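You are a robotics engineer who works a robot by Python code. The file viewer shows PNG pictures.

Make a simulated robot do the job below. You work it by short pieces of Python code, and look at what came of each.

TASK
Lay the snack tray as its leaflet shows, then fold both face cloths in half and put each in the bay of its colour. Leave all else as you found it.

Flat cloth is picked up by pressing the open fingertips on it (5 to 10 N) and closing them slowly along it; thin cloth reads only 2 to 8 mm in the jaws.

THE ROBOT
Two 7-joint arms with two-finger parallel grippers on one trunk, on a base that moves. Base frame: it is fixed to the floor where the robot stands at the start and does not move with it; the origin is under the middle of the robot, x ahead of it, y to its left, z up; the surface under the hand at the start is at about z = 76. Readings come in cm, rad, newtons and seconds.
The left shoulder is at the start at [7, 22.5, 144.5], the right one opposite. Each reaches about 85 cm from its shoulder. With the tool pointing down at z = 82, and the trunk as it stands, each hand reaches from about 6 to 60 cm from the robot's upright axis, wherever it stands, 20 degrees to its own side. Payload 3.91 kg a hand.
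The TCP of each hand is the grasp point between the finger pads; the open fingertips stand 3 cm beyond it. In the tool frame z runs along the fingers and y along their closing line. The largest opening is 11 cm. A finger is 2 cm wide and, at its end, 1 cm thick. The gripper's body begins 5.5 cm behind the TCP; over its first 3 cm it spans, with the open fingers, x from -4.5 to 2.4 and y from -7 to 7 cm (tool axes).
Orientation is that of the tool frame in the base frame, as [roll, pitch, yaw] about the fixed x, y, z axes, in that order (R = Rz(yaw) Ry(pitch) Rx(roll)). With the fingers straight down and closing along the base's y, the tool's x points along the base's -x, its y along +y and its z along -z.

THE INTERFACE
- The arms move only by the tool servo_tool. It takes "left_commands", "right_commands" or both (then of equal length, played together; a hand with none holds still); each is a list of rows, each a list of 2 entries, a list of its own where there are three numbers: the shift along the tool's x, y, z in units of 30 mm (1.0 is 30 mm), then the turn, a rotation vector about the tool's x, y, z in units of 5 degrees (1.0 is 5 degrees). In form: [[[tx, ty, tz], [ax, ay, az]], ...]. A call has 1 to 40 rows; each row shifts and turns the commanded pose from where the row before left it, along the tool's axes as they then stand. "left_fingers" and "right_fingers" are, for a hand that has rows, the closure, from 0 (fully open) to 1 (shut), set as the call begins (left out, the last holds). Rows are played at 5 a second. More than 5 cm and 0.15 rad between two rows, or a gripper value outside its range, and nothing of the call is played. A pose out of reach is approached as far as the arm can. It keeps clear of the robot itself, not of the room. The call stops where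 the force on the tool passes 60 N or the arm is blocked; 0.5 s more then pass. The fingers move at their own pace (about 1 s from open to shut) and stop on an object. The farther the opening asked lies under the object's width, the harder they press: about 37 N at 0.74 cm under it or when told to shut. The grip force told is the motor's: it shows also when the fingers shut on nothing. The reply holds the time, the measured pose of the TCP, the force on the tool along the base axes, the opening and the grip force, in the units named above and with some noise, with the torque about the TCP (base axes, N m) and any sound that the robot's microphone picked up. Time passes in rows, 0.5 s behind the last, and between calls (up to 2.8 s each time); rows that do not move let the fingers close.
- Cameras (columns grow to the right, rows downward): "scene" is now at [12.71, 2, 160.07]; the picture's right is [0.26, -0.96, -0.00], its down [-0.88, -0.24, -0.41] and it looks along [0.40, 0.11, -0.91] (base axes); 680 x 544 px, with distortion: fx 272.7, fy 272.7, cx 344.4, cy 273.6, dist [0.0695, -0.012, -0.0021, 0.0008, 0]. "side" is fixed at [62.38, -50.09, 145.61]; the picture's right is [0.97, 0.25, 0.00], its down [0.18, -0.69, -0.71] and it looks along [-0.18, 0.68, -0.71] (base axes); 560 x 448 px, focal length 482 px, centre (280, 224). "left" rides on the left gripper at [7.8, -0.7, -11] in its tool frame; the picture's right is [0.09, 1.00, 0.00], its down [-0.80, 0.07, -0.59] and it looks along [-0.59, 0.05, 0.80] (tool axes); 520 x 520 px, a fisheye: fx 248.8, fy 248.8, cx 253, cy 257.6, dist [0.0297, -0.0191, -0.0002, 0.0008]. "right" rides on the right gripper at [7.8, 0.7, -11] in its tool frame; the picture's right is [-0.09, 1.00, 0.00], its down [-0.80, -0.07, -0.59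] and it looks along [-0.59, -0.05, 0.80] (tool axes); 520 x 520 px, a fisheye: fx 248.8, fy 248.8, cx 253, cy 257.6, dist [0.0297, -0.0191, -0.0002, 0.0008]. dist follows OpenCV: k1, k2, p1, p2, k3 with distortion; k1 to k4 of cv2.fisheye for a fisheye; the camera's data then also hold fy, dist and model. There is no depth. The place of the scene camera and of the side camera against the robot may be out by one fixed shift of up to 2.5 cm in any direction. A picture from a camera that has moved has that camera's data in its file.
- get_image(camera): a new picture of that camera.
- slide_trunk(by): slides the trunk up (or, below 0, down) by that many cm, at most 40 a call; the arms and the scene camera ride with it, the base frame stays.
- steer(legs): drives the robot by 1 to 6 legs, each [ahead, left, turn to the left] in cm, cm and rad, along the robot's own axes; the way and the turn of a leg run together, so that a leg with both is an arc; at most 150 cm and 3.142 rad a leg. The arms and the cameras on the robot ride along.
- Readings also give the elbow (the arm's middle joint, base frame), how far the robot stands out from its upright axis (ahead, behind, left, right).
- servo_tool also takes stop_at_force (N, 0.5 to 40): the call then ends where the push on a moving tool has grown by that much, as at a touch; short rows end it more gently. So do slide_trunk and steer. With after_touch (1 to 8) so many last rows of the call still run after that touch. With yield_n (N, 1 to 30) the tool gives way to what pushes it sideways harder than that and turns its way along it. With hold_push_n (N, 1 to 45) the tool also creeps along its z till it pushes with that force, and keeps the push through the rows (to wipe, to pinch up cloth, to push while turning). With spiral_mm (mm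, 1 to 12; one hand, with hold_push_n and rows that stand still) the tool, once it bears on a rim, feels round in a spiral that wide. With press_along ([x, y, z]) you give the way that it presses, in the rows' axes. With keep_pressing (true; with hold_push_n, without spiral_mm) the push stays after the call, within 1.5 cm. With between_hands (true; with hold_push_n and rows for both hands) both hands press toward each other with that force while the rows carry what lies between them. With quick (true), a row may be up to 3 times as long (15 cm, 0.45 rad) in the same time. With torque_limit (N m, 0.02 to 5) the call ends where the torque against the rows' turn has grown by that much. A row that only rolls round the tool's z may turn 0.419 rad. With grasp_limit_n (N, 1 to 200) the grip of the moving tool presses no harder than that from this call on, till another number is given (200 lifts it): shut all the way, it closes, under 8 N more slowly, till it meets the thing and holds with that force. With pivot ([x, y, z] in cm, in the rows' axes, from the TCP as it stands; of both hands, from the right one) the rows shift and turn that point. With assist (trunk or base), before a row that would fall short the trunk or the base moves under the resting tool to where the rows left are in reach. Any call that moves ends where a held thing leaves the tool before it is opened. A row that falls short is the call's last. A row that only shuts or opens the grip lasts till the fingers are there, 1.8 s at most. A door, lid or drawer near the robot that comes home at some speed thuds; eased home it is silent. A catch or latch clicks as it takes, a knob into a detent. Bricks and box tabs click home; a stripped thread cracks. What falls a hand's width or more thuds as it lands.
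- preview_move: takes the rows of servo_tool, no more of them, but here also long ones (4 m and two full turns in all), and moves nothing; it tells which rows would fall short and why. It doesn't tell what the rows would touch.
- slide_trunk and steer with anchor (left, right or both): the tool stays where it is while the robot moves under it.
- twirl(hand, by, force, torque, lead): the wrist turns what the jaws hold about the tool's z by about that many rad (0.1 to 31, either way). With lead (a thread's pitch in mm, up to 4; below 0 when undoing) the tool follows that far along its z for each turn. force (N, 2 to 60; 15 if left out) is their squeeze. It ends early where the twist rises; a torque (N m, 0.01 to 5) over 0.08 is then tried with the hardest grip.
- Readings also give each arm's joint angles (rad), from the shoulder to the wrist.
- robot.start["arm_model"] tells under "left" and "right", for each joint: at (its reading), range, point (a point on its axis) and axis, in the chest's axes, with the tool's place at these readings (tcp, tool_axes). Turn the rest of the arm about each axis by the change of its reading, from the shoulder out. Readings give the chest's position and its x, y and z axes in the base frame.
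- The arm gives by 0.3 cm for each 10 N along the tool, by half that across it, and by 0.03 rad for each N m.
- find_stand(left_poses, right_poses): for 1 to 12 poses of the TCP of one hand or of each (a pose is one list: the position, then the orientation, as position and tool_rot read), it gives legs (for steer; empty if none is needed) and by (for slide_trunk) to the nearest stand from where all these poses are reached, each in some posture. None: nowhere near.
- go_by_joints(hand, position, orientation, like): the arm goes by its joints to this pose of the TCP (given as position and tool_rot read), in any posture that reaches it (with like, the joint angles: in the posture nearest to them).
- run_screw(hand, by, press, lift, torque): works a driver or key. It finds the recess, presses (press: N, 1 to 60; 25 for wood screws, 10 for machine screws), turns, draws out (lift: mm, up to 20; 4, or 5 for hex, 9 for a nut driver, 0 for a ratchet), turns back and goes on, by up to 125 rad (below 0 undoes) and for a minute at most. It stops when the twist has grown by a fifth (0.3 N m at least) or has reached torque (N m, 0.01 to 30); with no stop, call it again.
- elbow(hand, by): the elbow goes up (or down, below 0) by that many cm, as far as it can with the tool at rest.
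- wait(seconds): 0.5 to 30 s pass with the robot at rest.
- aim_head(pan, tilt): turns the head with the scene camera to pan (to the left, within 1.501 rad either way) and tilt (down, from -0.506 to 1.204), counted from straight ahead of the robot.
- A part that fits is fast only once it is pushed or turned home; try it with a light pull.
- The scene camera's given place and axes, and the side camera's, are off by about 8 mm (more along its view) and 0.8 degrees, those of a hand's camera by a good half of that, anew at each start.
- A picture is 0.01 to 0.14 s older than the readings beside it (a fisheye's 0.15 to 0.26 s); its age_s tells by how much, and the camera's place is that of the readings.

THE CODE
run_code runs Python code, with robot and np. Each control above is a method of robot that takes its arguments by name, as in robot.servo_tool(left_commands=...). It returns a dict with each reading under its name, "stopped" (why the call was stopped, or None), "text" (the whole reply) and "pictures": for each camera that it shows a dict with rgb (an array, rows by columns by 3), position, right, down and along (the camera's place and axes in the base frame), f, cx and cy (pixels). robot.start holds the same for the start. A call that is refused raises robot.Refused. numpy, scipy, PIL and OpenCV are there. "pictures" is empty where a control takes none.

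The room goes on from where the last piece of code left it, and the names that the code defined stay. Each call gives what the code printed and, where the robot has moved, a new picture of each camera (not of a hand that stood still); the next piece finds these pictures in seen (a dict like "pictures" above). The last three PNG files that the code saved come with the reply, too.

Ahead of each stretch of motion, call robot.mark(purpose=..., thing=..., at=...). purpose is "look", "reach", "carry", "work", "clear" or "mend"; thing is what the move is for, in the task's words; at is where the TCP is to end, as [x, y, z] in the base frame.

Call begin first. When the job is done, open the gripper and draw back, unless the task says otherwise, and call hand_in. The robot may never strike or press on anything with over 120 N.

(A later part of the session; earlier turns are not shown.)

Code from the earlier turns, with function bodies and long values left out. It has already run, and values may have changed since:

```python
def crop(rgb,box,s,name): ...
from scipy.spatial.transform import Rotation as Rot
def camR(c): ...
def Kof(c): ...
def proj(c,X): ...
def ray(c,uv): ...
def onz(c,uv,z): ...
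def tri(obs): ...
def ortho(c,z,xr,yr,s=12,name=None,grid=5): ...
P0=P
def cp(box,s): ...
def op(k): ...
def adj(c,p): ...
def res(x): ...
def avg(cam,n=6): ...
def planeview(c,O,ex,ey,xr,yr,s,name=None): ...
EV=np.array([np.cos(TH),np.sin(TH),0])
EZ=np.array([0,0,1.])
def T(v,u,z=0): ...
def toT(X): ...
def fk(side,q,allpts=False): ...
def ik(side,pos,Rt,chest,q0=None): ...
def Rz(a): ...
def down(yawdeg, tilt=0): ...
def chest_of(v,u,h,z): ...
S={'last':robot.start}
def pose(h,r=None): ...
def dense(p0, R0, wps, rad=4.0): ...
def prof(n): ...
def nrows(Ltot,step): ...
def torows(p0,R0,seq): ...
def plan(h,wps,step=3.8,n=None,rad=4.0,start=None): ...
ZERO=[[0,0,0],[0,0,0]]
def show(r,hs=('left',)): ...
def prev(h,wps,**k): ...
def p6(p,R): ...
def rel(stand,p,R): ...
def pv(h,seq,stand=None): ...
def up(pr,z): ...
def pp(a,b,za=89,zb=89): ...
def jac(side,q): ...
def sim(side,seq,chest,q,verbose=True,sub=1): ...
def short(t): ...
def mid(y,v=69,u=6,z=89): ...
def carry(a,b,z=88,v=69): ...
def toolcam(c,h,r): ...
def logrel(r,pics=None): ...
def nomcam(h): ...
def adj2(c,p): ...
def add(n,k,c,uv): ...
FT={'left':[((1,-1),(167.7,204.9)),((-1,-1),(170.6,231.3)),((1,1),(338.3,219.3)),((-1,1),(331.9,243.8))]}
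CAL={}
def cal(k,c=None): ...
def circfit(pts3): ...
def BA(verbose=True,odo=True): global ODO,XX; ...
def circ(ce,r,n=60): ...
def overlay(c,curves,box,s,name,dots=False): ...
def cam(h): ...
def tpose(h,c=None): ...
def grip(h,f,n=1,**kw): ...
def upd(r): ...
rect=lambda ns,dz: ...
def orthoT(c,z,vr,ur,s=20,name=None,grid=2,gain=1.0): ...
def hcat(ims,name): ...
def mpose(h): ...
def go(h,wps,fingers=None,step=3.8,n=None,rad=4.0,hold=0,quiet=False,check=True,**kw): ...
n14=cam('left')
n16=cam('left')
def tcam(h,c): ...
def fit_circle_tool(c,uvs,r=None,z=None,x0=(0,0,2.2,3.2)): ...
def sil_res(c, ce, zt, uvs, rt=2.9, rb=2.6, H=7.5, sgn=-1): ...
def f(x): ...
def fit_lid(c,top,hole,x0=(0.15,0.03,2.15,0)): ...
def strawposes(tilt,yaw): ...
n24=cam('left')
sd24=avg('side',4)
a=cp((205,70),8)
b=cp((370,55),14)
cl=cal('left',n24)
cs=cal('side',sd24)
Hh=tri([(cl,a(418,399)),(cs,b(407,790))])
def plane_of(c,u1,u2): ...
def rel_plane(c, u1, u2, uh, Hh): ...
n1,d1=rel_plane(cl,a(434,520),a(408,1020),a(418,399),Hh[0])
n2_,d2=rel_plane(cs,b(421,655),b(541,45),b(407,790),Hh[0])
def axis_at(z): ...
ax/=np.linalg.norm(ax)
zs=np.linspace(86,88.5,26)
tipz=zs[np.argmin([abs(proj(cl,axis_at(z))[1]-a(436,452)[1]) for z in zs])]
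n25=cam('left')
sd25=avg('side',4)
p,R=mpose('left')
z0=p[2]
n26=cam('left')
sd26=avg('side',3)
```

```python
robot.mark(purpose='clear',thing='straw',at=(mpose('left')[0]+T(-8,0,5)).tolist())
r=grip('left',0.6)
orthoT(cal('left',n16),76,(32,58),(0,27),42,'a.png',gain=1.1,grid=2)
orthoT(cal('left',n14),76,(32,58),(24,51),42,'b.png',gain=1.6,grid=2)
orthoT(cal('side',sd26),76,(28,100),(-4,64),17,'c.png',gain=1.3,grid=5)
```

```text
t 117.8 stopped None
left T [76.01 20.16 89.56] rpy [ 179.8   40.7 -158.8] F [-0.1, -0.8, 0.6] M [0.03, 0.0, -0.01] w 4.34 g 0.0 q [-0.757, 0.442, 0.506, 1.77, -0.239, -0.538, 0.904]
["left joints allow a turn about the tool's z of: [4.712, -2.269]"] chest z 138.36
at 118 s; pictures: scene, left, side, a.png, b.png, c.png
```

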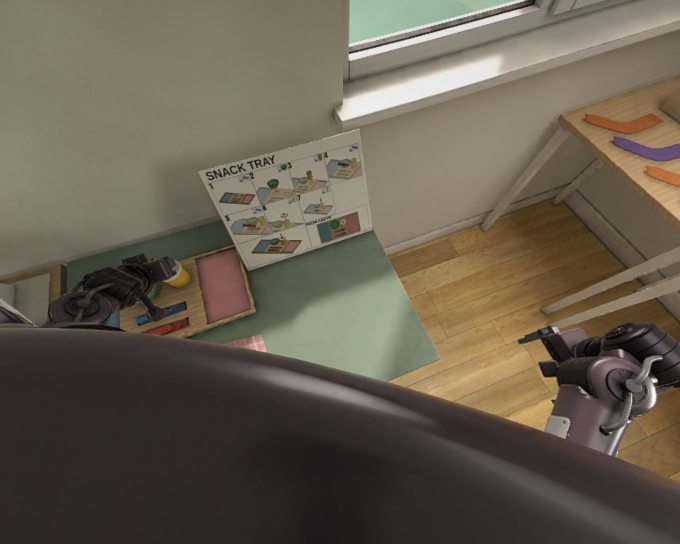

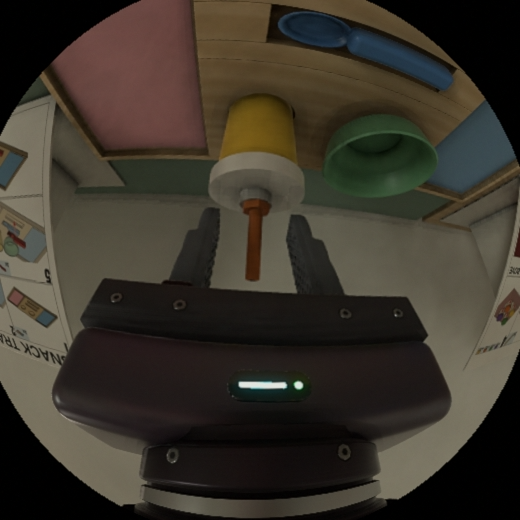

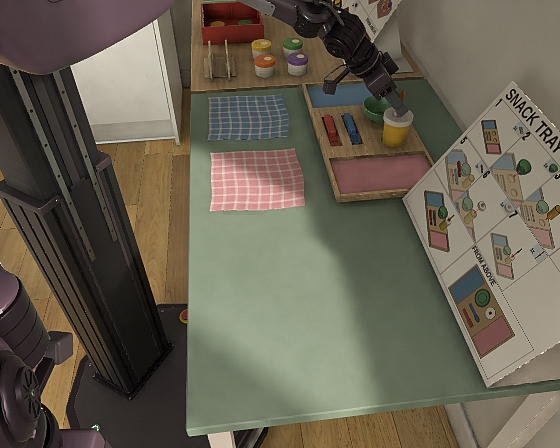

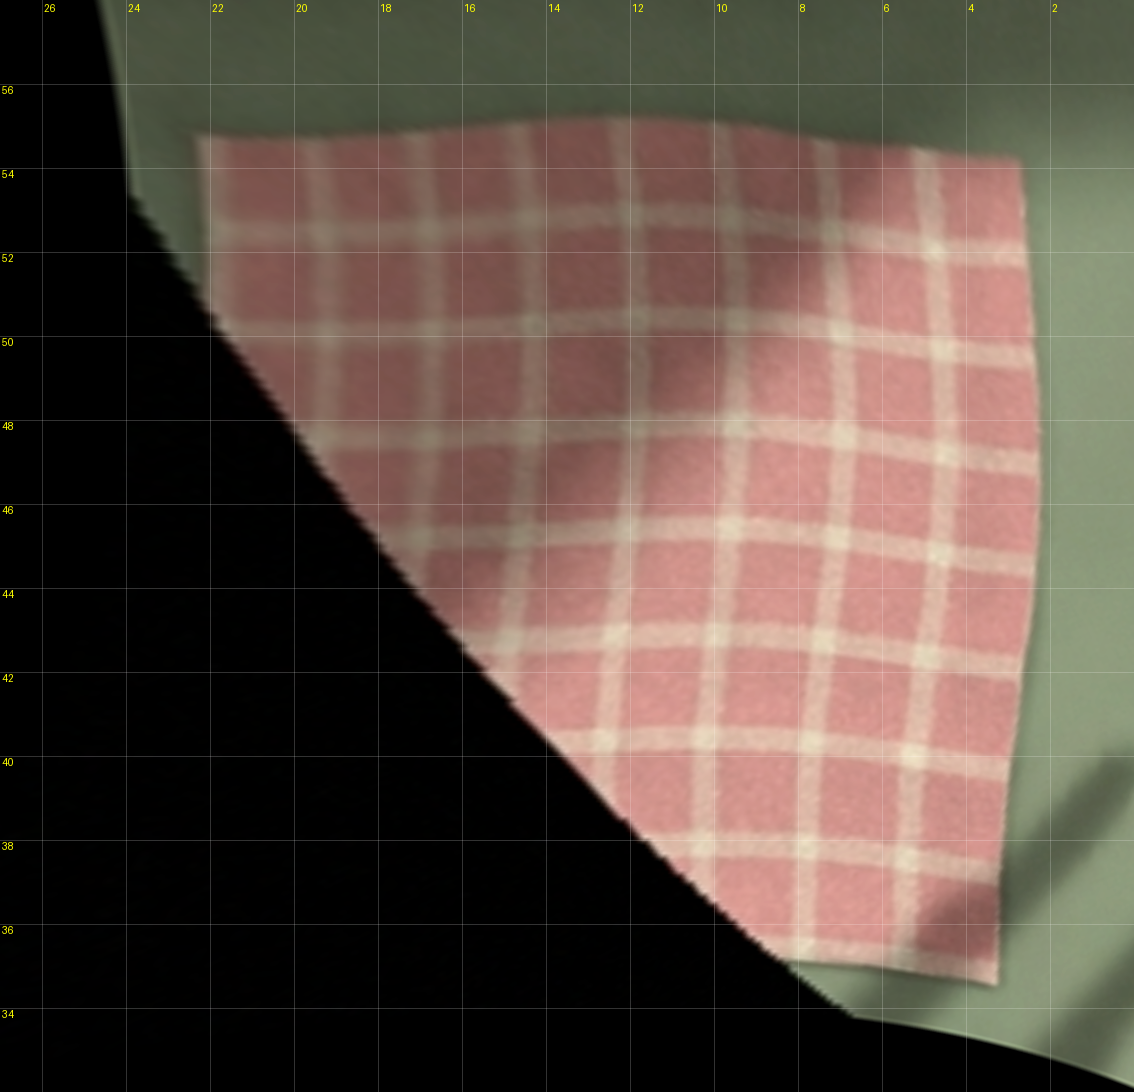

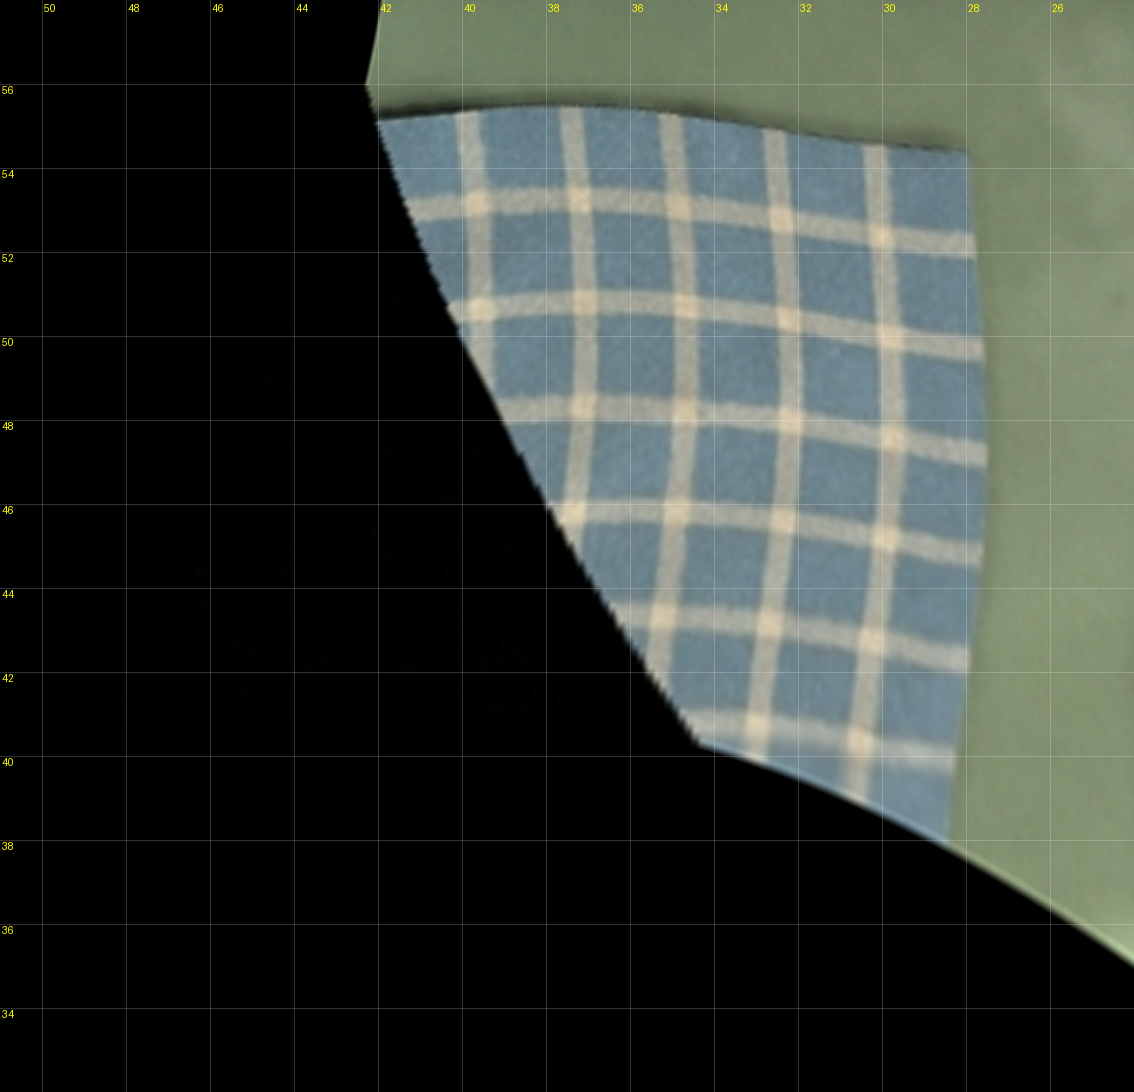

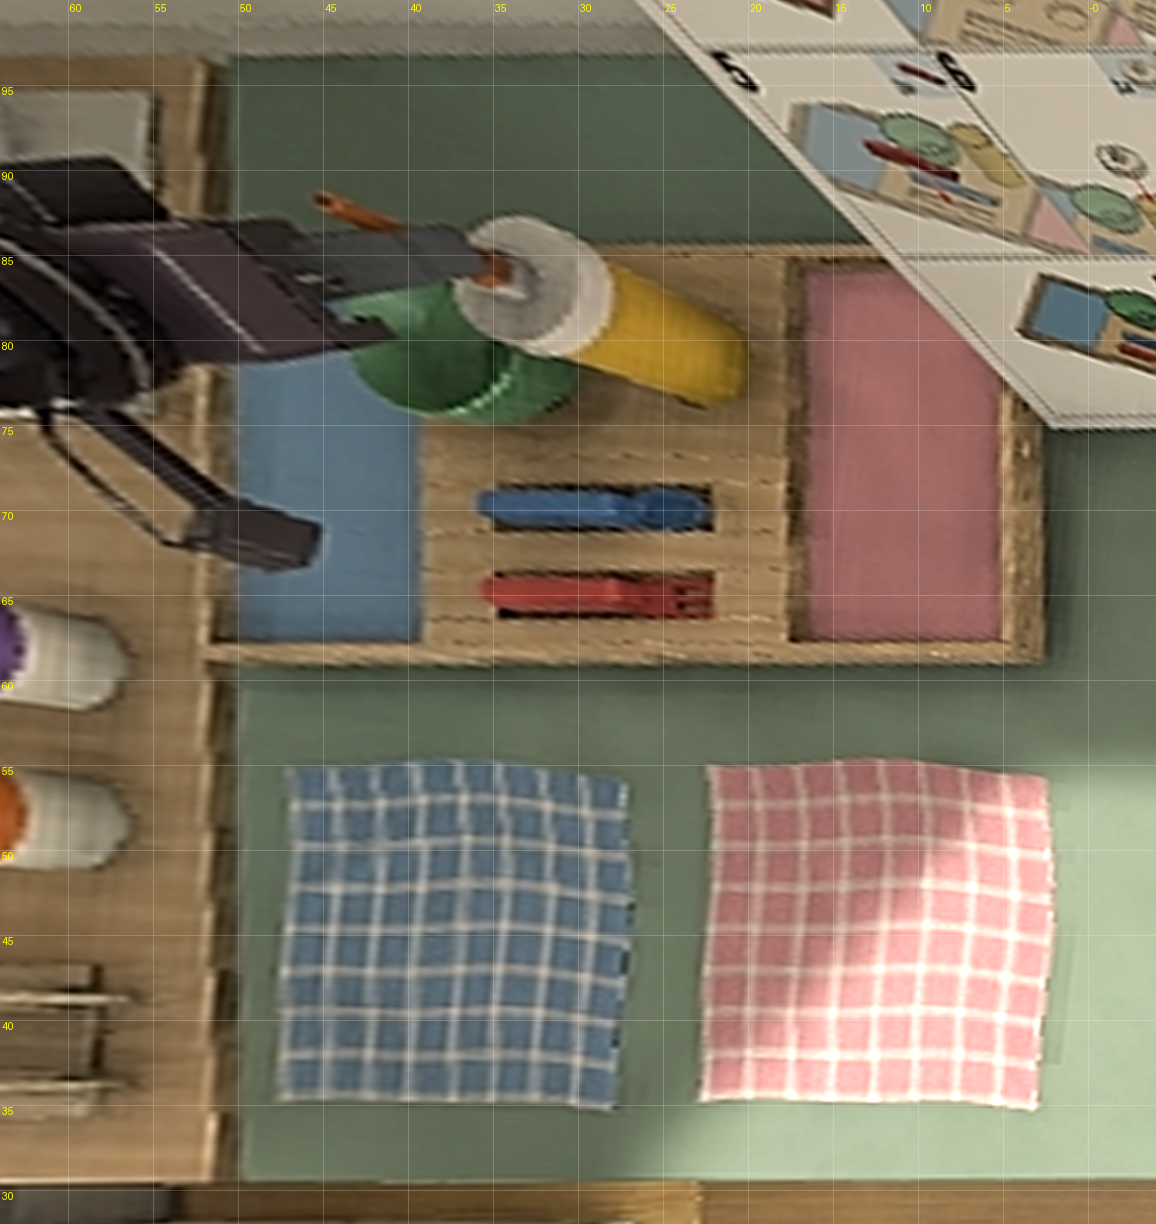

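```python
BT=15
def RL(side=0,bt=BT): return Rot.from_rotvec(np.radians(side)*EV).as_matrix()@down(21,bt)
def RR_(side=0,bt=BT): return Rot.from_rotvec(np.radians(side)*EV).as_matrix()@down(201,-bt)
print(toT(RL(10)[:,2]),toT(RR_(10)[:,2]))
def tip2tcp(v,u,z,R): return (T(v,u,z)-3*R[:,2],R)
def pair(vn,vf,u,z,side=0): return tip2tcp(vn,u,z,RL(side)),tip2tcp(vf,u,z,RR_(side))
def best_ik(h,ps,ch):
    b=None
    for q0 in([.4,.2,0,1.2,0,-1.4,0],[.4,.2,0,1.2,0,-1.4,2.2],[.4,.2,0,1.2,0,-1.4,-2.2]):
        q,e=ik(h,*ps,ch,q0)
        if b is None or e<b[1]-1e-2: b=(q,e)
    return b
for hd in(25,35):
    for nm,st,L in[('blue pick',(8,14,21+hd,133),[pair(37.4,51.6,37.8,76.3),pair(37.4,51.6,37.8,87)]),('blue lay',(22,15,21+hd,133),[pair(64.8,79,48,85),pair(64.8,79,40,77.3,10)]),
               ('pink pick',(8,-6,21+hd,133),[pair(37.4,51.6,12.7,76.3),pair(37.4,51.6,12.7,87)]),('pink lay',(22,-4,21+hd,133),[pair(64.8,79,14.5,85),pair(64.8,79,6.5,77.3,10)])]:
        ch=chest_of(*st); print(hd,nm)
        for l,r_ in L: print('   L',*best_ik('left',l,ch),' R',*best_ik('right',r_,ch))
```

```text
[ 0.26  0.17 -0.95] [ 0.26  0.17 -0.95]
25 blue pick
   L [-0.32  0.16 -0.4   1.8  -0.05 -1.18  0.05] 0.0001261432912841808  R [ 0.58 -0.01 -1.02  0.99 -0.68 -1.2  -1.1 ] 0.00015598042805980137
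   L [-0.35  0.14 -0.37  2.11 -0.07 -1.47  0.03] 0.00014179209047053817  R [ 0.47 -0.09 -0.65  1.28 -1.03 -1.59 -1.05] 0.00011694602325412242
25 blue lay
   L [ 0.1  -0.07 -0.12  1.59 -0.19 -1.45 -0.13] 8.088688198348829e-05  R [ 0.96 -0.35 -0.63  0.32 -0.23 -1.13 -1.83] 1.3671093090100637
   L [ 0.16  0.1  -0.69  1.4   0.15 -1.25  0.09] 0.00012203030313485116  R [ 0.76 -0.02 -0.85  0.65 -0.55 -0.86 -1.43] 0.0003972050081108583
25 pink pick
   L [-0.27  0.22 -0.63  1.79  0.11 -1.18  0.12] 0.00015078077718328216  R [ 0.49  0.15 -0.98  1.21 -0.76 -1.23 -1.05] 0.00011229194899368535
   L [-0.26  0.27 -0.63  2.1   0.03 -1.48  0.21] 0.00016309395596699326  R [ 0.31 -0.02 -0.53  1.48 -1.07 -1.65 -1.12] 0.00018321221589800868
25 pink lay
   L [ 0.09 -0.02 -0.59  1.62  0.02 -1.45  0.13] 9.907882957282991e-05  R [ 0.68  0.09 -0.64  1.02 -0.96 -1.28 -1.23] 0.00015142740832215607
   L [ 0.26 -0.06 -1.06  1.25  0.34 -1.3   0.27] 0.00018683888976243443  R [ 0.49  0.4  -0.74  1.21 -0.76 -0.89 -1.29] 0.00015578654414130468
35 blue pick
   L [-0.19  0.13 -0.55  1.69 -0.06 -1.2   0.02] 0.00011099412787253042  R [ 0.48  0.17 -0.88  1.19 -0.76 -1.26 -1.  ] 0.0001027628625948928
   L [-0.21  0.1  -0.52  1.99 -0.11 -1.5   0.02] 0.00011930360955086554  R [ 0.31  0.   -0.45  1.47 -1.01 -1.67 -1.09] 0.00017770022588765888
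35 blue lay
   L [ 0.22 -0.12 -0.3   1.42 -0.19 -1.42 -0.11] 4.414196162502403e-05  R [ 0.9  -0.09 -0.65  0.56 -0.6  -1.2  -1.42] 0.0004819277496127751
   L [ 0.27 -0.03 -0.81  1.23  0.14 -1.21  0.05] 0.00012298803628033562  R [ 0.63  0.23 -0.76  0.94 -0.65 -0.92 -1.26] 0.00020347543375460038
35 pink pick
   L [-0.15  0.16 -0.75  1.68  0.08 -1.21  0.08] 0.00014400733592946437  R [ 0.37  0.31 -0.83  1.37 -0.82 -1.27 -0.96] 8.921478725599892e-05
   L [-0.14  0.18 -0.74  1.99 -0.02 -1.5   0.18] 0.00014813772273556688  R [ 0.16  0.05 -0.35  1.66 -1.01 -1.7  -1.19] 0.00023944183710500918
35 pink lay
   L [ 0.18 -0.12 -0.71  1.47 -0.   -1.42  0.11] 9.444789980465164e-05  R [ 0.54  0.24 -0.43  1.21 -1.12 -1.34 -1.09] 0.00012822857820628632
   L [ 0.3  -0.21 -1.14  1.09  0.31 -1.25  0.22] 0.00018450401824240687  R [ 0.32  0.59 -0.6   1.37 -0.79 -0.87 -1.18] 0.000137596658836425
at 118 s; pictures: none, as the robot has not moved
```

```python
print('left leg',toT(onz(cal('right',P0['right']),(403,65),0)),toT(onz(cal('right',P0['right']),(405,70),0)))
def pv2(seq,stand=None,start=None):
    L=[s[0] for s in seq]; Rr=[s[1] for s in seq]
    if stand: L=[rel(stand,*s) for s in L]; Rr=[rel(stand,*s) for s in Rr]
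    if start: L=start[0]+L; Rr=start[1]+Rr
    return robot.preview_move(left_commands=torows(*pose('left'),L),right_commands=torows(*pose('right'),Rr))['text']
pl,Rl=mpose('left'); pr,Rr0=mpose('right')
ret=(pl-6*Rl[:,2],Rl)
def seqfor(uc,uA,uB):
    return [pair(37.4,51.6,uc,84),pair(37.4,51.6,uc,76.3),pair(37.4,51.6,uc,87),pair(64.8,79,uA,87),pair(64.8,79,uA,84.5),pair(64.8,79,uB,77.3,10),pair(64.8,79,uB-1.5,82,10)]
for st in[(20.5,14,61,132),(20.5,14,56,131),(19,15,61,131),(20.5,14,61,135)]:
    sq=seqfor(37.8,48,40)
    m=rel(st,*sq[0][1]); midR=((pr+m[0])/2,Rz(np.radians(-90))@Rr0)
    m2=rel(st,*sq[0][1]); midR2=((pr+m[0])/2,Rz(np.radians(92))@Rr0)
    for nm,mr in(('cw',midR),('ccw',midR2)):
        print(st,nm,pv2(sq,st,([ret,(ret[0]*.5+rel(st,*sq[0][0])[0]*.5,down(-15,25))],[(pr,Rr0),mr])))
```

```text
left leg [33.67 45.44  0.  ] [36.14 45.6   0.  ]
(20.5, 14, 61, 132) cw left hand would fall short: row 8 (row 8: the arm would meet the other arm; short by 10.2 cm and 0.175 rad; another posture of the arm reaches the last pose; with assist the robot looks for a place from which the rows are in reach)
right hand would fall short: row 3, 4, 5, 6, 7, 8 (row 3: joint 5, 7 at its end (1 is at the shoulder); short by 7.5 cm and 0.524 rad; another posture of the arm reaches the last pose; with assist the robot looks for a place from which the rows are in reach)
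(20.5, 14, 61, 132) ccw right hand would fall short: row 2, 3, 4, 5, 6, 7, 8, 9 (row 2: the arm would meet the robot's body; short by 12.9 cm and 1.169 rad; another posture of the arm reaches the last pose; with assist the robot looks for a place from which the rows are in reach)
(20.5, 14, 56, 131) cw left hand would fall short: row 8, 9 (row 8: the arm would meet the other arm; short by 8.5 cm and 0.14 rad; another posture of the arm reaches the last pose; with assist the robot looks for a place from which the rows are in reach)
right hand would fall short: row 3, 4, 5, 6, 7, 8 (row 3: joint 5, 7 at its end (1 is at the shoulder); short by 8.6 cm and 0.506 rad; another posture of the arm reaches the last pose; with assist the robot looks for a place from which the rows are in reach)
(20.5, 14, 56, 131) ccw right hand would fall short: row 2, 3, 4, 5, 6, 7, 8, 9 (row 2: the arm would meet the robot's body; short by 13.0 cm and 1.082 rad; another posture of the arm reaches the last pose; with assist the robot looks for a place from which the rows are in reach)
(19, 15, 61, 131) cw left hand would fall short: row 6, 7 (row 6: the arm would meet the robot's body; short by 6.9 cm and 0.0 rad; another posture of the arm reaches the last pose; with assist the robot looks for a place from which the rows are in reach)
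right hand would fall short: row 3, 4, 5, 6, 7, 8 (row 3: joint 5, 7 at its end (1 is at the shoulder); short by 7.0 cm and 0.524 rad; another posture of the arm reaches the last pose; with assist the robot looks for a place from which the rows are in reach)
(19, 15, 61, 131) ccw left hand would fall short: row 6, 7, 8, 9 (row 6: the arm would meet the robot's body; short by 7.0 cm and 0.0 rad; another posture of the arm reaches the last pose; with assist the robot looks for a place from which the rows are in reach)
right hand would fall short: row 2, 3, 4, 5, 6, 7, 8 (row 2: the arm would meet the robot's body; short by 13.3 cm and 1.257 rad; another posture of the arm reaches the last pose; with assist the robot looks for a place from which the rows are in reach)
(20.5, 14, 61, 135) cw left hand would fall short: row 5, 6 (row 5: the arm would meet the other arm; short by 1.3 cm and 0.0 rad; another posture of the arm reaches the last pose; with assist the robot looks for a place from which the rows are in reach)
right hand would fall short: row 3, 4, 5, 6, 7, 8, 9 (row 3: joint 5, 7 at its end (1 is at the shoulder); short by 6.0 cm and 0.419 rad; another posture of the arm reaches the last pose; with assist the robot looks for a place from which the rows are in reach)
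(20.5, 14, 61, 135) ccw right hand would fall short: row 2, 3, 4, 5, 6, 7, 8, 9 (row 2: the arm would meet the robot's body; short by 11.4 cm and 1.012 rad; another posture of the arm reaches the last pose; with assist the robot looks for a place from which the rows are in reach)
at 118 s; pictures: scene, side
```

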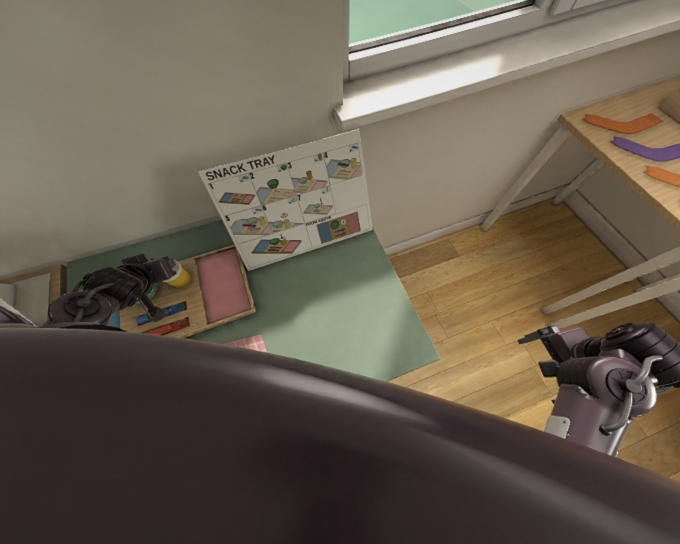

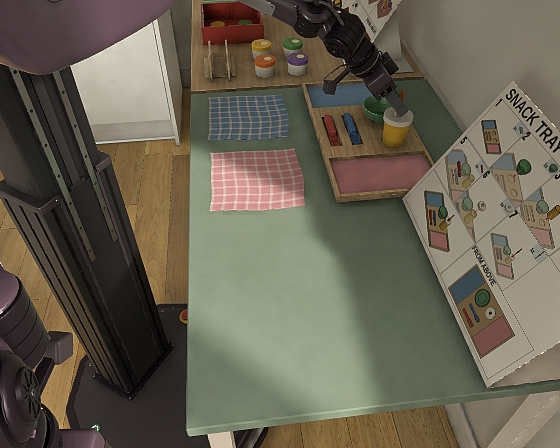

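```python
def startfor(st,sq):
    ml=rel(st,*sq[0][0]); mr=rel(st,*sq[0][1])
    L=[ret,(ret[0]*.5+ml[0]*.5,down(-15,25)),(ret[0]*.15+ml[0]*.85,down(-45,18))]
    Rr=[(np.r_[(pr*.8+mr[0]*.2)[:2],88.5],Rz(np.radians(15))@Rr0),(np.r_[(pr*.5+mr[0]*.5)[:2],88.5],Rz(np.radians(80))@Rr0),(np.r_[(pr*.2+mr[0]*.8)[:2],90],Rz(np.radians(150))@Rr0)]
    return L,Rr
def short2(t): return ' || '.join(l[:5]+short(l) if 'short' in l else l for l in t.split('\n'))
for st in[(20.5,14,61,132),(20.5,14,56,131),(19,15,61,131),(20.5,14,61,135),(18,14,61,133),(20.5,14,66,134),(20.5,14,51,133)]:
    sq=seqfor(37.8,48,40); print(st,short2(pv2(sq,st,startfor(st,sq))))
st=(20.5,14,61,133); sq=seqfor(37.8,48,40); s0=startfor(st,sq); rl=S['last']; ch=(np.array(rl['chest position']),np.array(rl['chest axes']).T)
sim('left',s0[0]+[rel(st,*s[0]) for s in sq],ch,rl['left_joint angles']); print()
sim('right',s0[1]+[rel(st,*s[1]) for s in sq],ch,rl['right_joint angles']);
```

```text
(20.5, 14, 61, 132) every row is in reach
(20.5, 14, 56, 131) every row is in reach
(19, 15, 61, 131) left 7|robot's body|7.2
(20.5, 14, 61, 135) every row is in reach
(18, 14, 61, 133) every row is in reach
(20.5, 14, 66, 134) every row is in reach
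(20.5, 14, 51, 133) right8|robot's body|2.5
   q [-0.91  0.38  0.6   1.99 -0.29 -0.6   0.96] elbow [-14.08  34.57 -18.15] min|y| 34.6 err 0.00
   q [-0.93  0.49  0.25  2.26 -0.51 -0.81  0.82] elbow [-13.28  37.05 -17.2 ] min|y| 34.6 err 0.00
   q [-0.59  0.48 -0.22  2.23 -0.64 -1.13  0.62] elbow [ -6.57  36.07 -23.33] min|y| 36.1 err 0.00
   q [-0.41  0.39 -0.44  2.15 -0.66 -1.29  0.56] elbow [ -2.9   33.05 -26.46] min|y| 33.1 err 0.00
   q [-0.25  0.55 -0.72  1.92 -0.37 -1.07  0.54] elbow [  1.68  37.05 -25.79] min|y| 35.0 err 0.00
   q [-0.47  0.23 -0.32  2.22 -0.84 -1.4   0.56] elbow [ -4.98  28.79 -26.99] min|y| 28.8 err 0.00
   q [ 0.44 -0.13 -0.35  1.21 -0.68 -1.38  0.36] elbow [ 21.05  17.98 -25.92] min|y| 18.0 err 0.00
   q [ 0.45 -0.1  -0.4   1.15 -0.64 -1.3   0.36] elbow [ 21.31  18.75 -25.89] min|y| 18.4 err 0.00
   q [ 0.48 -0.08 -0.94  1.02 -0.27 -1.14  0.47] elbow [ 21.39  18.55 -25.82] min|y| 18.6 err 0.00
   q [ 0.45 -0.07 -0.9   1.19 -0.31 -1.29  0.49] elbow [ 20.68  18.71 -26.24] min|y| 18.7 err 0.00

   q [-0.39 -0.07  0.16  1.96  0.29 -1.56  0.31] elbow [ -3.   -20.67 -28.41] min|y| 20.3 err 0.00
   q [-0.34  0.04 -0.1   1.91 -0.11 -1.58 -0.14] elbow [ -1.4  -23.44 -28.94] min|y| 20.9 err 0.00
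   q [-0.14 -0.   -0.29  1.77 -0.56 -1.65 -0.73] elbow [  4.36 -21.91 -29.94] min|y| 21.9 err 0.00
   q [ 0.14  0.09 -0.7   1.66 -0.82 -1.7  -0.95] elbow [ 12.4  -24.07 -29.42] min|y| 22.3 err 0.00
   q [ 0.3   0.19 -0.96  1.43 -0.71 -1.43 -0.82] elbow [ 16.42 -26.7  -28.06] min|y| 25.0 err 0.00
   q [ 0.09  0.03 -0.61  1.73 -0.87 -1.8  -0.99] elbow [ 11.11 -22.13 -29.68] min|y| 22.1 err 0.00
   q [ 0.9   0.   -0.55  0.63 -0.66 -1.26 -1.41] elbow [ 31.14 -21.56 -17.27] min|y| 21.6 err 0.00
   q [ 0.91 -0.02 -0.6   0.53 -0.59 -1.17 -1.45] elbow [ 31.35 -20.85 -16.92] min|y| 20.9 err 0.00
   q [ 0.58  0.27 -0.62  0.93 -0.61 -0.94 -1.36] elbow [ 24.13 -29.34 -23.4 ] min|y| 22.6 err 0.00
   q [ 0.53  0.31 -0.49  1.14 -0.79 -1.07 -1.27] elbow [ 22.65 -30.92 -23.94] min|y| 30.0 err 0.00
at 118 s; pictures: scene, side
```

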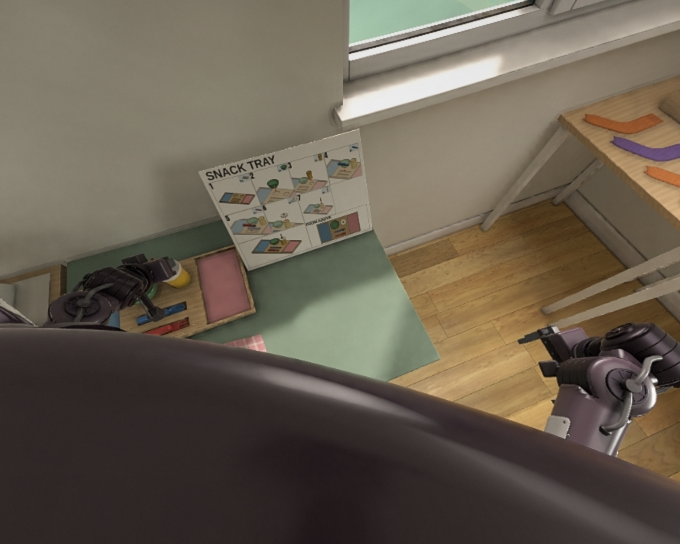

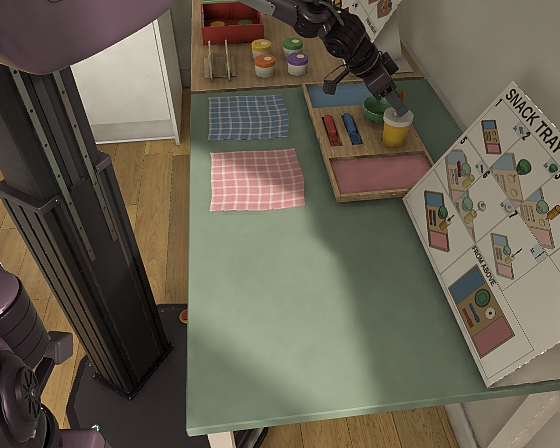

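```python
def go2(wl,wr,fl=None,fr=None,step=3.8,rad=4.0,hold=0,n=None,dry=False,check=True,**kw):
    sl,sr=mpose('left'),mpose('right')
    n=n or max(nrows(dense(*sl,wl,rad)[0][-1],step),nrows(dense(*sr,wr,rad)[0][-1],step))
    L=plan('left',wl,step,n,rad,start=sl)+[ZERO]*hold; Rr=plan('right',wr,step,n,rad,start=sr)+[ZERO]*hold
    if check or dry:
        t=robot.preview_move(left_commands=L,right_commands=Rr)['text']
        if dry: print(n,t); return
        if 'every row' not in t: raise RuntimeError(t)
    a=dict(left_commands=L,right_commands=Rr)
    if fl is not None: a['left_fingers']=float(fl)
    if fr is not None: a['right_fingers']=float(fr)
    r=upd(robot.servo_tool(**a,**kw)); show(r,('left','right')); return r
cs0=cal('side',P0['side']); print('mast foot',[onz(cs0,uv,22).round(1) for uv in[(98,334),(65,390),(22,379)]])
ST=(20,14,61,133)
hov=pair(37.6,51.8,37.8,81.5); sq=[hov]
L0,R0=startfor(ST,sq); wl=L0+[rel(ST,*hov[0])]; wr=R0+[rel(ST,*hov[1])]
print([toT(w[0]) for w in wl],[toT(w[0]) for w in wr])
go2(wl,wr,step=4.2,dry=True)
# leg of the base as one arc
def arcleg(v,u,hdeg):
    x,y,h=S['last']['robot x, y, heading']; d=Rz(-h)@(T(v,u)-np.array([x,y,0])); th=np.radians(hdeg)-h
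    b=Rz(-th/2)@d*((th/2)/np.sin(th/2) if abs(th)>1e-6 else 1); return [float(b[0]),float(b[1]),float(th)]
print(arcleg(*ST[:3]))
```

```text
mast foot [array([-6.9, 10.8, 22. ]), array([-6.8, -6.8, 22. ]), array([-19.7,  -6.9,  22. ])]
[array([72.12, 20.18, 94.09]), array([58.76,  1.51, 91.93]), array([ 49.41, -11.55,  90.41]), array([ 45.41, -17.15,  89.76])] [array([ 26.97, -48.77,  88.5 ]), array([ 35.19, -42.08,  88.5 ]), array([ 43.42, -35.38,  90.  ]), array([ 48.91, -30.91,  89.76])]
28 every row is in reach
[2.77743755600227, 22.21543976458129, 1.321650843716541]
at 118 s; pictures: scene, side
```

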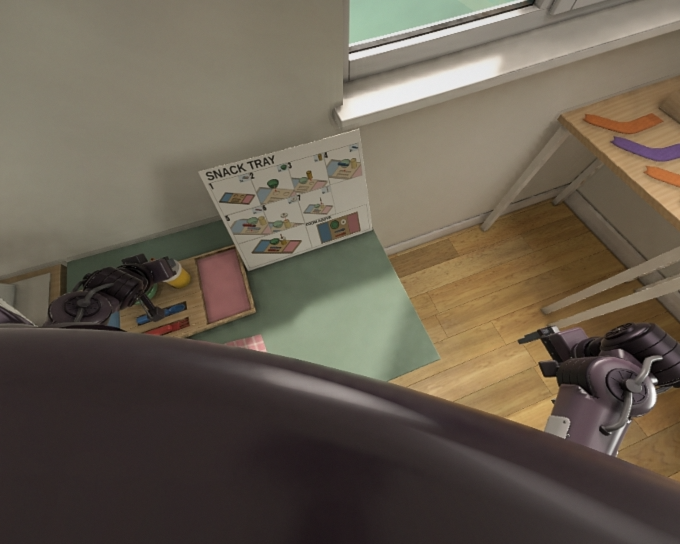

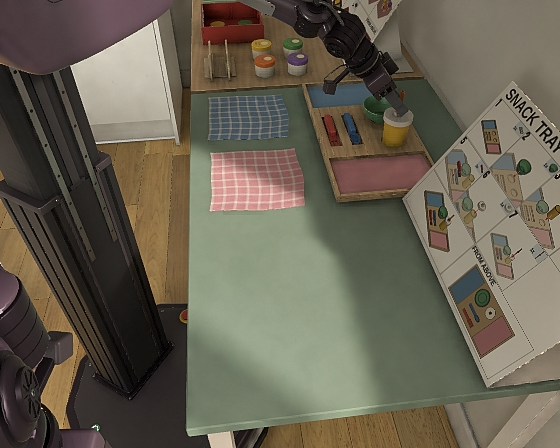

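```python
robot.mark(purpose='reach',thing='blue face cloth',at=pair(37.6,51.8,37.8,76.3)[0][0].tolist())
r=go2(wl,wr,fr=0.58,step=4.2,rad=2.5)
r=upd(robot.steer(legs=[arcleg(*ST[:3])])); show(r,('left','right')); print(toT(r['robot x, y, heading']),np.degrees(r['robot x, y, heading'][2]))
assert r['stopped'] is None
r=upd(robot.slide_trunk(by=-5.3)); show(r,('left','right'))
```

```text
t 124.5 stopped None
left T [ 45.24 -16.98  89.65] rpy [180.   15.  124.9] F [0.7, -0.9, 0.2] M [0.01, -0.04, 0.0] w 4.34 g 0.0 q [-0.424, 0.417, -0.529, 2.094, -0.365, -1.232, 0.328]
right T [ 48.9  -30.92  89.84] rpy [180.  -14.9 -54.8] F [-1.0, 0.3, 0.0] M [-0.01, 0.02, 0.0] w 4.66 g 0.1 q [0.176, 0.147, -0.756, 1.611, -0.791, -1.616, -0.915]
["left joints allow a turn about the tool's z of: [2.967, -2.443]", "right joints allow a turn about the tool's z of: [5.76, -2.618]"] chest z 138.31
t 128.3 stopped None
left T [36.75 37.67 89.57] rpy [ 179.9   15.1 -158.9] F [0.0, 0.3, -0.3] M [-0.01, -0.01, 0.01] w 4.34 g 0.1 q [-0.426, 0.419, -0.527, 2.096, -0.365, -1.23, 0.328]
right T [51.32 37.84 89.78] rpy [179.9 -15.   21.4] F [0.3, -0.4, -0.3] M [0.03, -0.03, -0.02] w 4.66 g 0.0 q [0.176, 0.147, -0.756, 1.611, -0.791, -1.616, -0.915]
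[] chest z 138.31
[20.14 14.    1.07] 61.19189251997192
t 129.5 stopped None
left T [36.58 37.62 84.44] rpy [-180.    15.1 -158.9] F [-0.7, 0.3, -0.9] M [0.0, 0.0, -0.01] w 4.34 g 0.0 q [-0.426, 0.419, -0.529, 2.096, -0.361, -1.23, 0.325]
right T [51.05 37.81 84.36] rpy [179.9 -15.   21.4] F [-0.7, 0.2, 0.2] M [0.04, 0.01, -0.02] w 4.66 g 0.0 q [0.175, 0.147, -0.757, 1.611, -0.784, -1.616, -0.92]
[] chest z 132.92
at 130 s; pictures: scene, right, left, side
```

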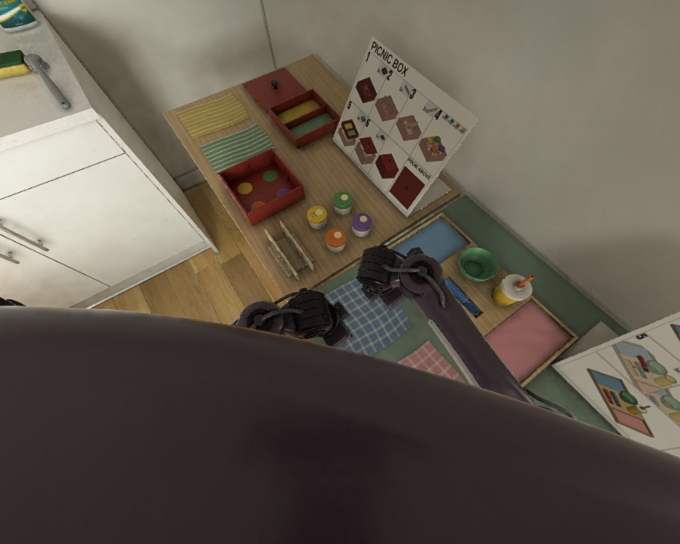

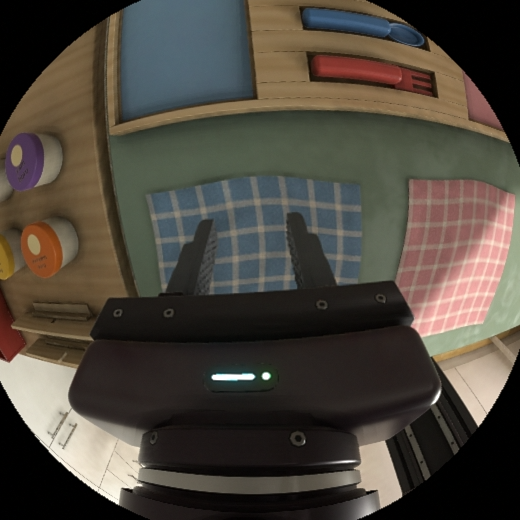

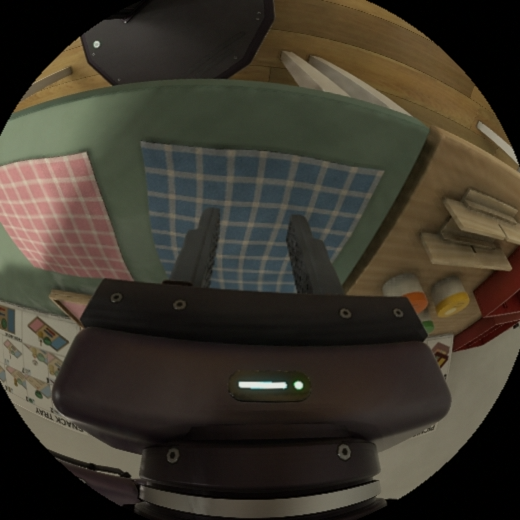

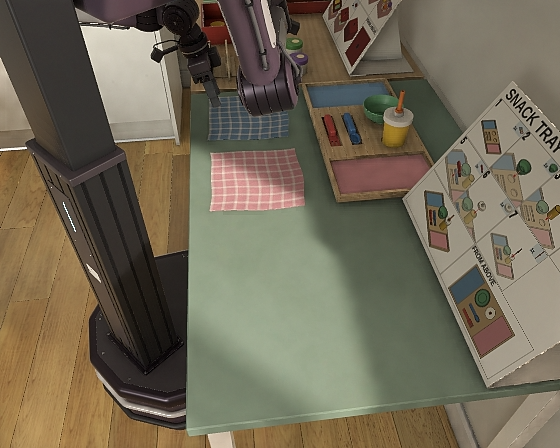

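```python
bl=cam('left'); br=cam('right')
hcat([crop(P0['right']['rgb'],(140,200,200,260),10,'t.png'),crop(P0['right']['rgb'],(315,195,375,255),10,'t.png')],'a.png')
crop(br['rgb'],(90,0,450,220),4,'b.png')
hcat([orthoT(cal('left',bl),76,(32,58),(25,50),28,gain=1.5,grid=2),orthoT(cal('right',br),76,(32,58),(25,50),28,gain=1.2,grid=2)],'c.png')
```

```text
at 130 s; pictures: a.png, b.png, c.png
```

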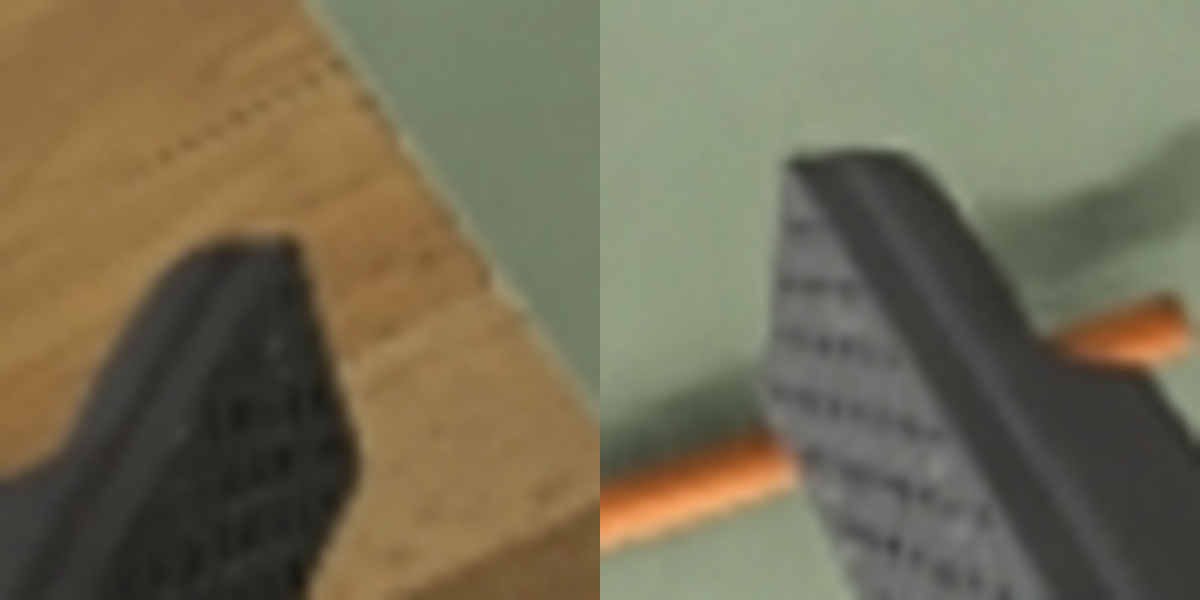

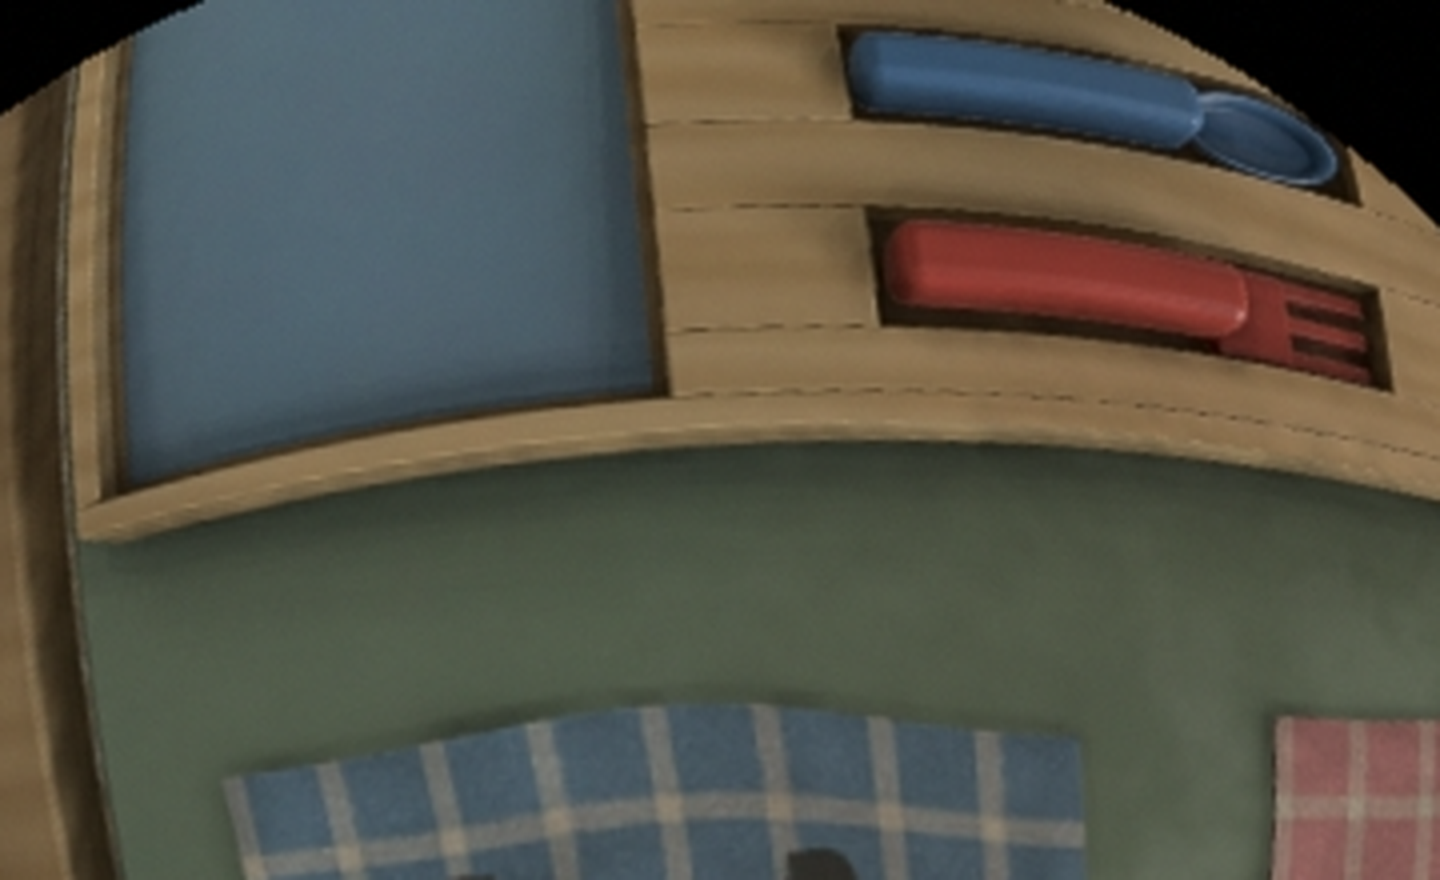

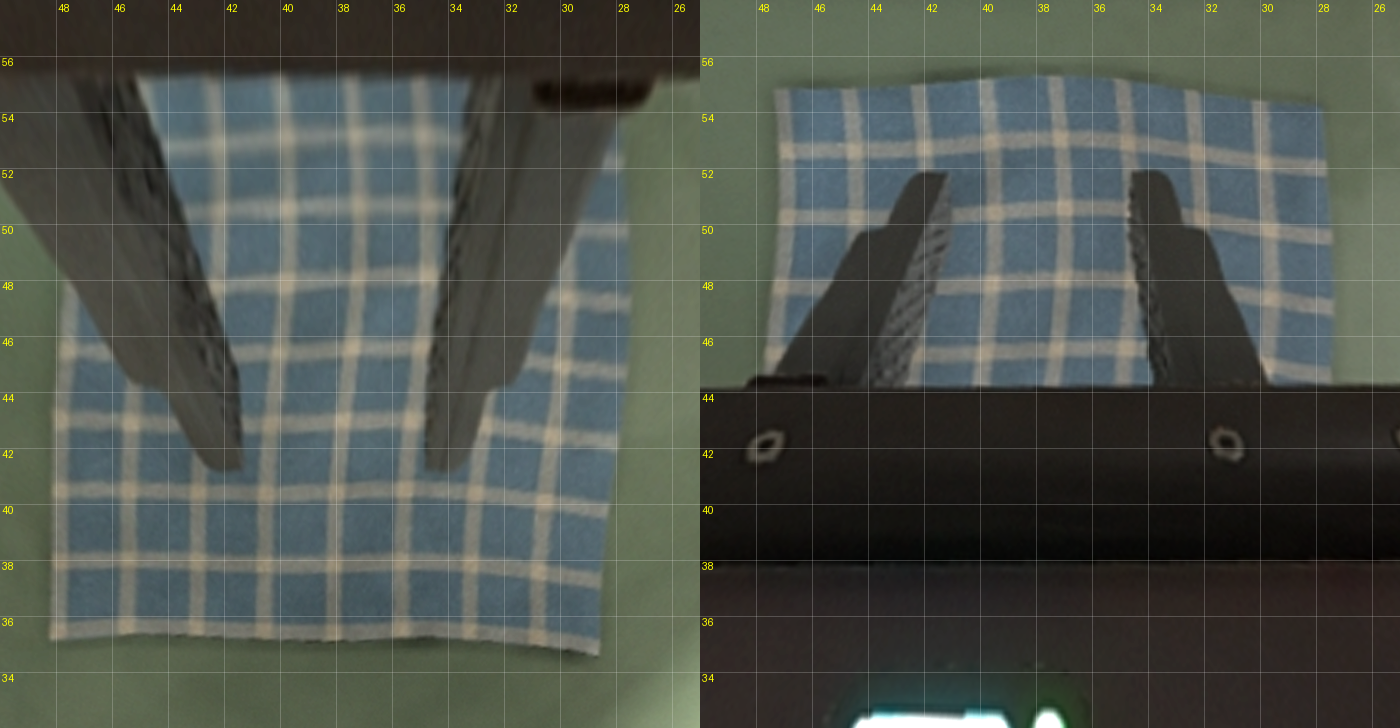

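```python
FT['right']=[((1,-1),(169.1,222.7)),((-1,-1),(175.5,246.8)),((1,1),(333.3,210.3)),((-1,1),(330.6,235.0))]
b=cp((90,0),4)
for n,xy in dict(slot1NL=(882,325),slot1FL=(865,206),slot2NL=(852,119),slot2FL=(837,25),slot1NR=(1394,392),slot1FR=(1379,287),bbayNR=(670,397),pinkFL=(1277,716),blueFL=(222,777)).items(): add(n,'right',br,b(*xy))
CALold=dict(CAL); BA(False)
def pair2(vn,un,vf,uf,z,side=0): return tip2tcp(vn,un,z,RL(side)),tip2tcp(vf,uf,z,RR_(side))
pk=pair2(38.0,38.35,52.6,37.4,76.75)
sq=[pk,pair2(38,38.35,52.6,37.4,87),pair2(65.5,48,80.1,48,87),pair2(65.5,48,80.1,48,84),pair2(65.5,40,80.1,40,77.3,12),pair2(65.5,38.5,80.1,38.5,82,12)]
print(pv2(sq))
```

```text
left [-0.22 -0.15  0.16] [ 0.45 -0.43  0.  ]
right [ 0.07 -0.08 -0.54] [-0.17 -0.04  0.1 ]
side [-0.14  1.66  1.21] [-0.04 -0.51 -0.17]
scene [ 0.76 -0.23  1.07] [-0.21 -0.09 -0.34]
cost 86.60629701129838 tip [0.97 3.08] odo [-0.01  0.02] 0.06506145874939288
every row is in reach
at 130 s; pictures: scene, side
```

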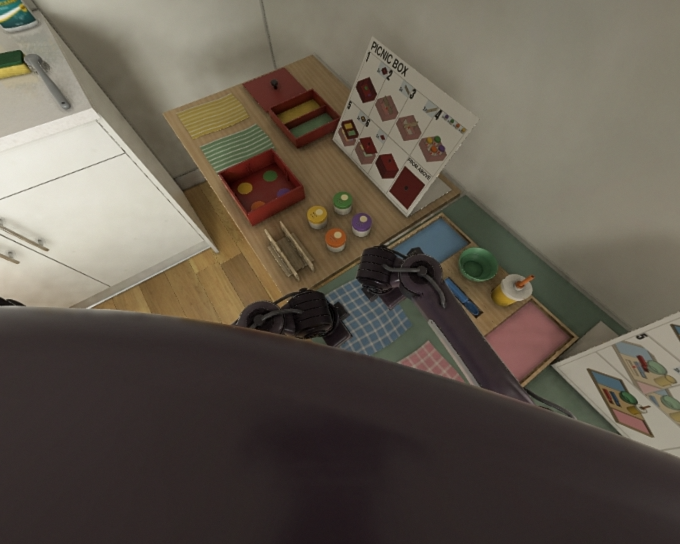

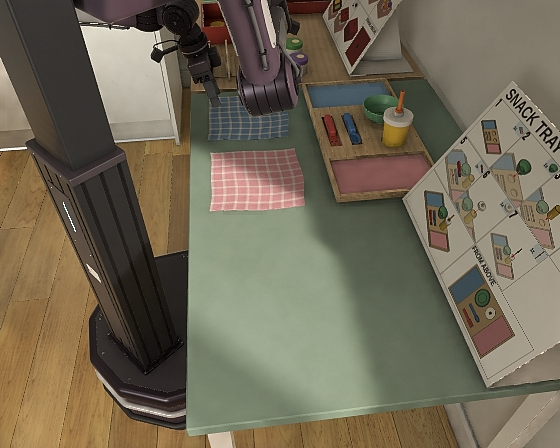

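```python
r=go2([pk[0]],[pk[1]],fl=0.58,step=1.6)
robot.mark(purpose='work',thing='blue face cloth',at=pk[0][0].tolist())
r=upd(robot.servo_tool(left_commands=[ZERO]*5,right_commands=[ZERO]*5,hold_push_n=7)); show(r,('left','right'))
```

```text
t 131.3 stopped None
left T [37.18 38.49 79.5 ] rpy [-179.7   15.  -158.9] F [0.0, 0.3, 0.0] M [-0.01, 0.01, 0.02] w 4.7 g 0.1 q [-0.356, 0.429, -0.583, 1.932, -0.3, -1.112, 0.305]
right T [52.03 37.25 79.68] rpy [179.8 -15.1  20.9] F [-0.1, -0.2, -0.2] M [0.02, 0.02, 0.02] w 4.66 g 0.1 q [0.265, 0.215, -0.909, 1.477, -0.709, -1.45, -0.855]
["left joints allow a turn about the tool's z of: [2.967, -1.92]", "right joints allow a turn about the tool's z of: [4.189, -3.84]"] chest z 132.92
t 132.5 stopped None
left T [37.35 38.3  79.2 ] rpy [-179.9   14.9 -158.9] F [-2.4, -1.6, 7.0] M [0.01, 0.08, 0.05] w 4.68 g 0.1 q [-0.347, 0.426, -0.59, 1.916, -0.295, -1.108, 0.302]
right T [51.96 37.38 79.29] rpy [179.8 -15.1  20.9] F [-1.0, -2.1, 7.9] M [-0.09, -0.01, 0.0] w 4.66 g 0.0 q [0.279, 0.216, -0.923, 1.456, -0.7, -1.429, -0.853]
["left joints allow a turn about the tool's z of: [2.967, -1.745]", "right joints allow a turn about the tool's z of: [4.014, -3.84]"] chest z 132.88
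at 133 s; pictures: scene, right, left, side
```

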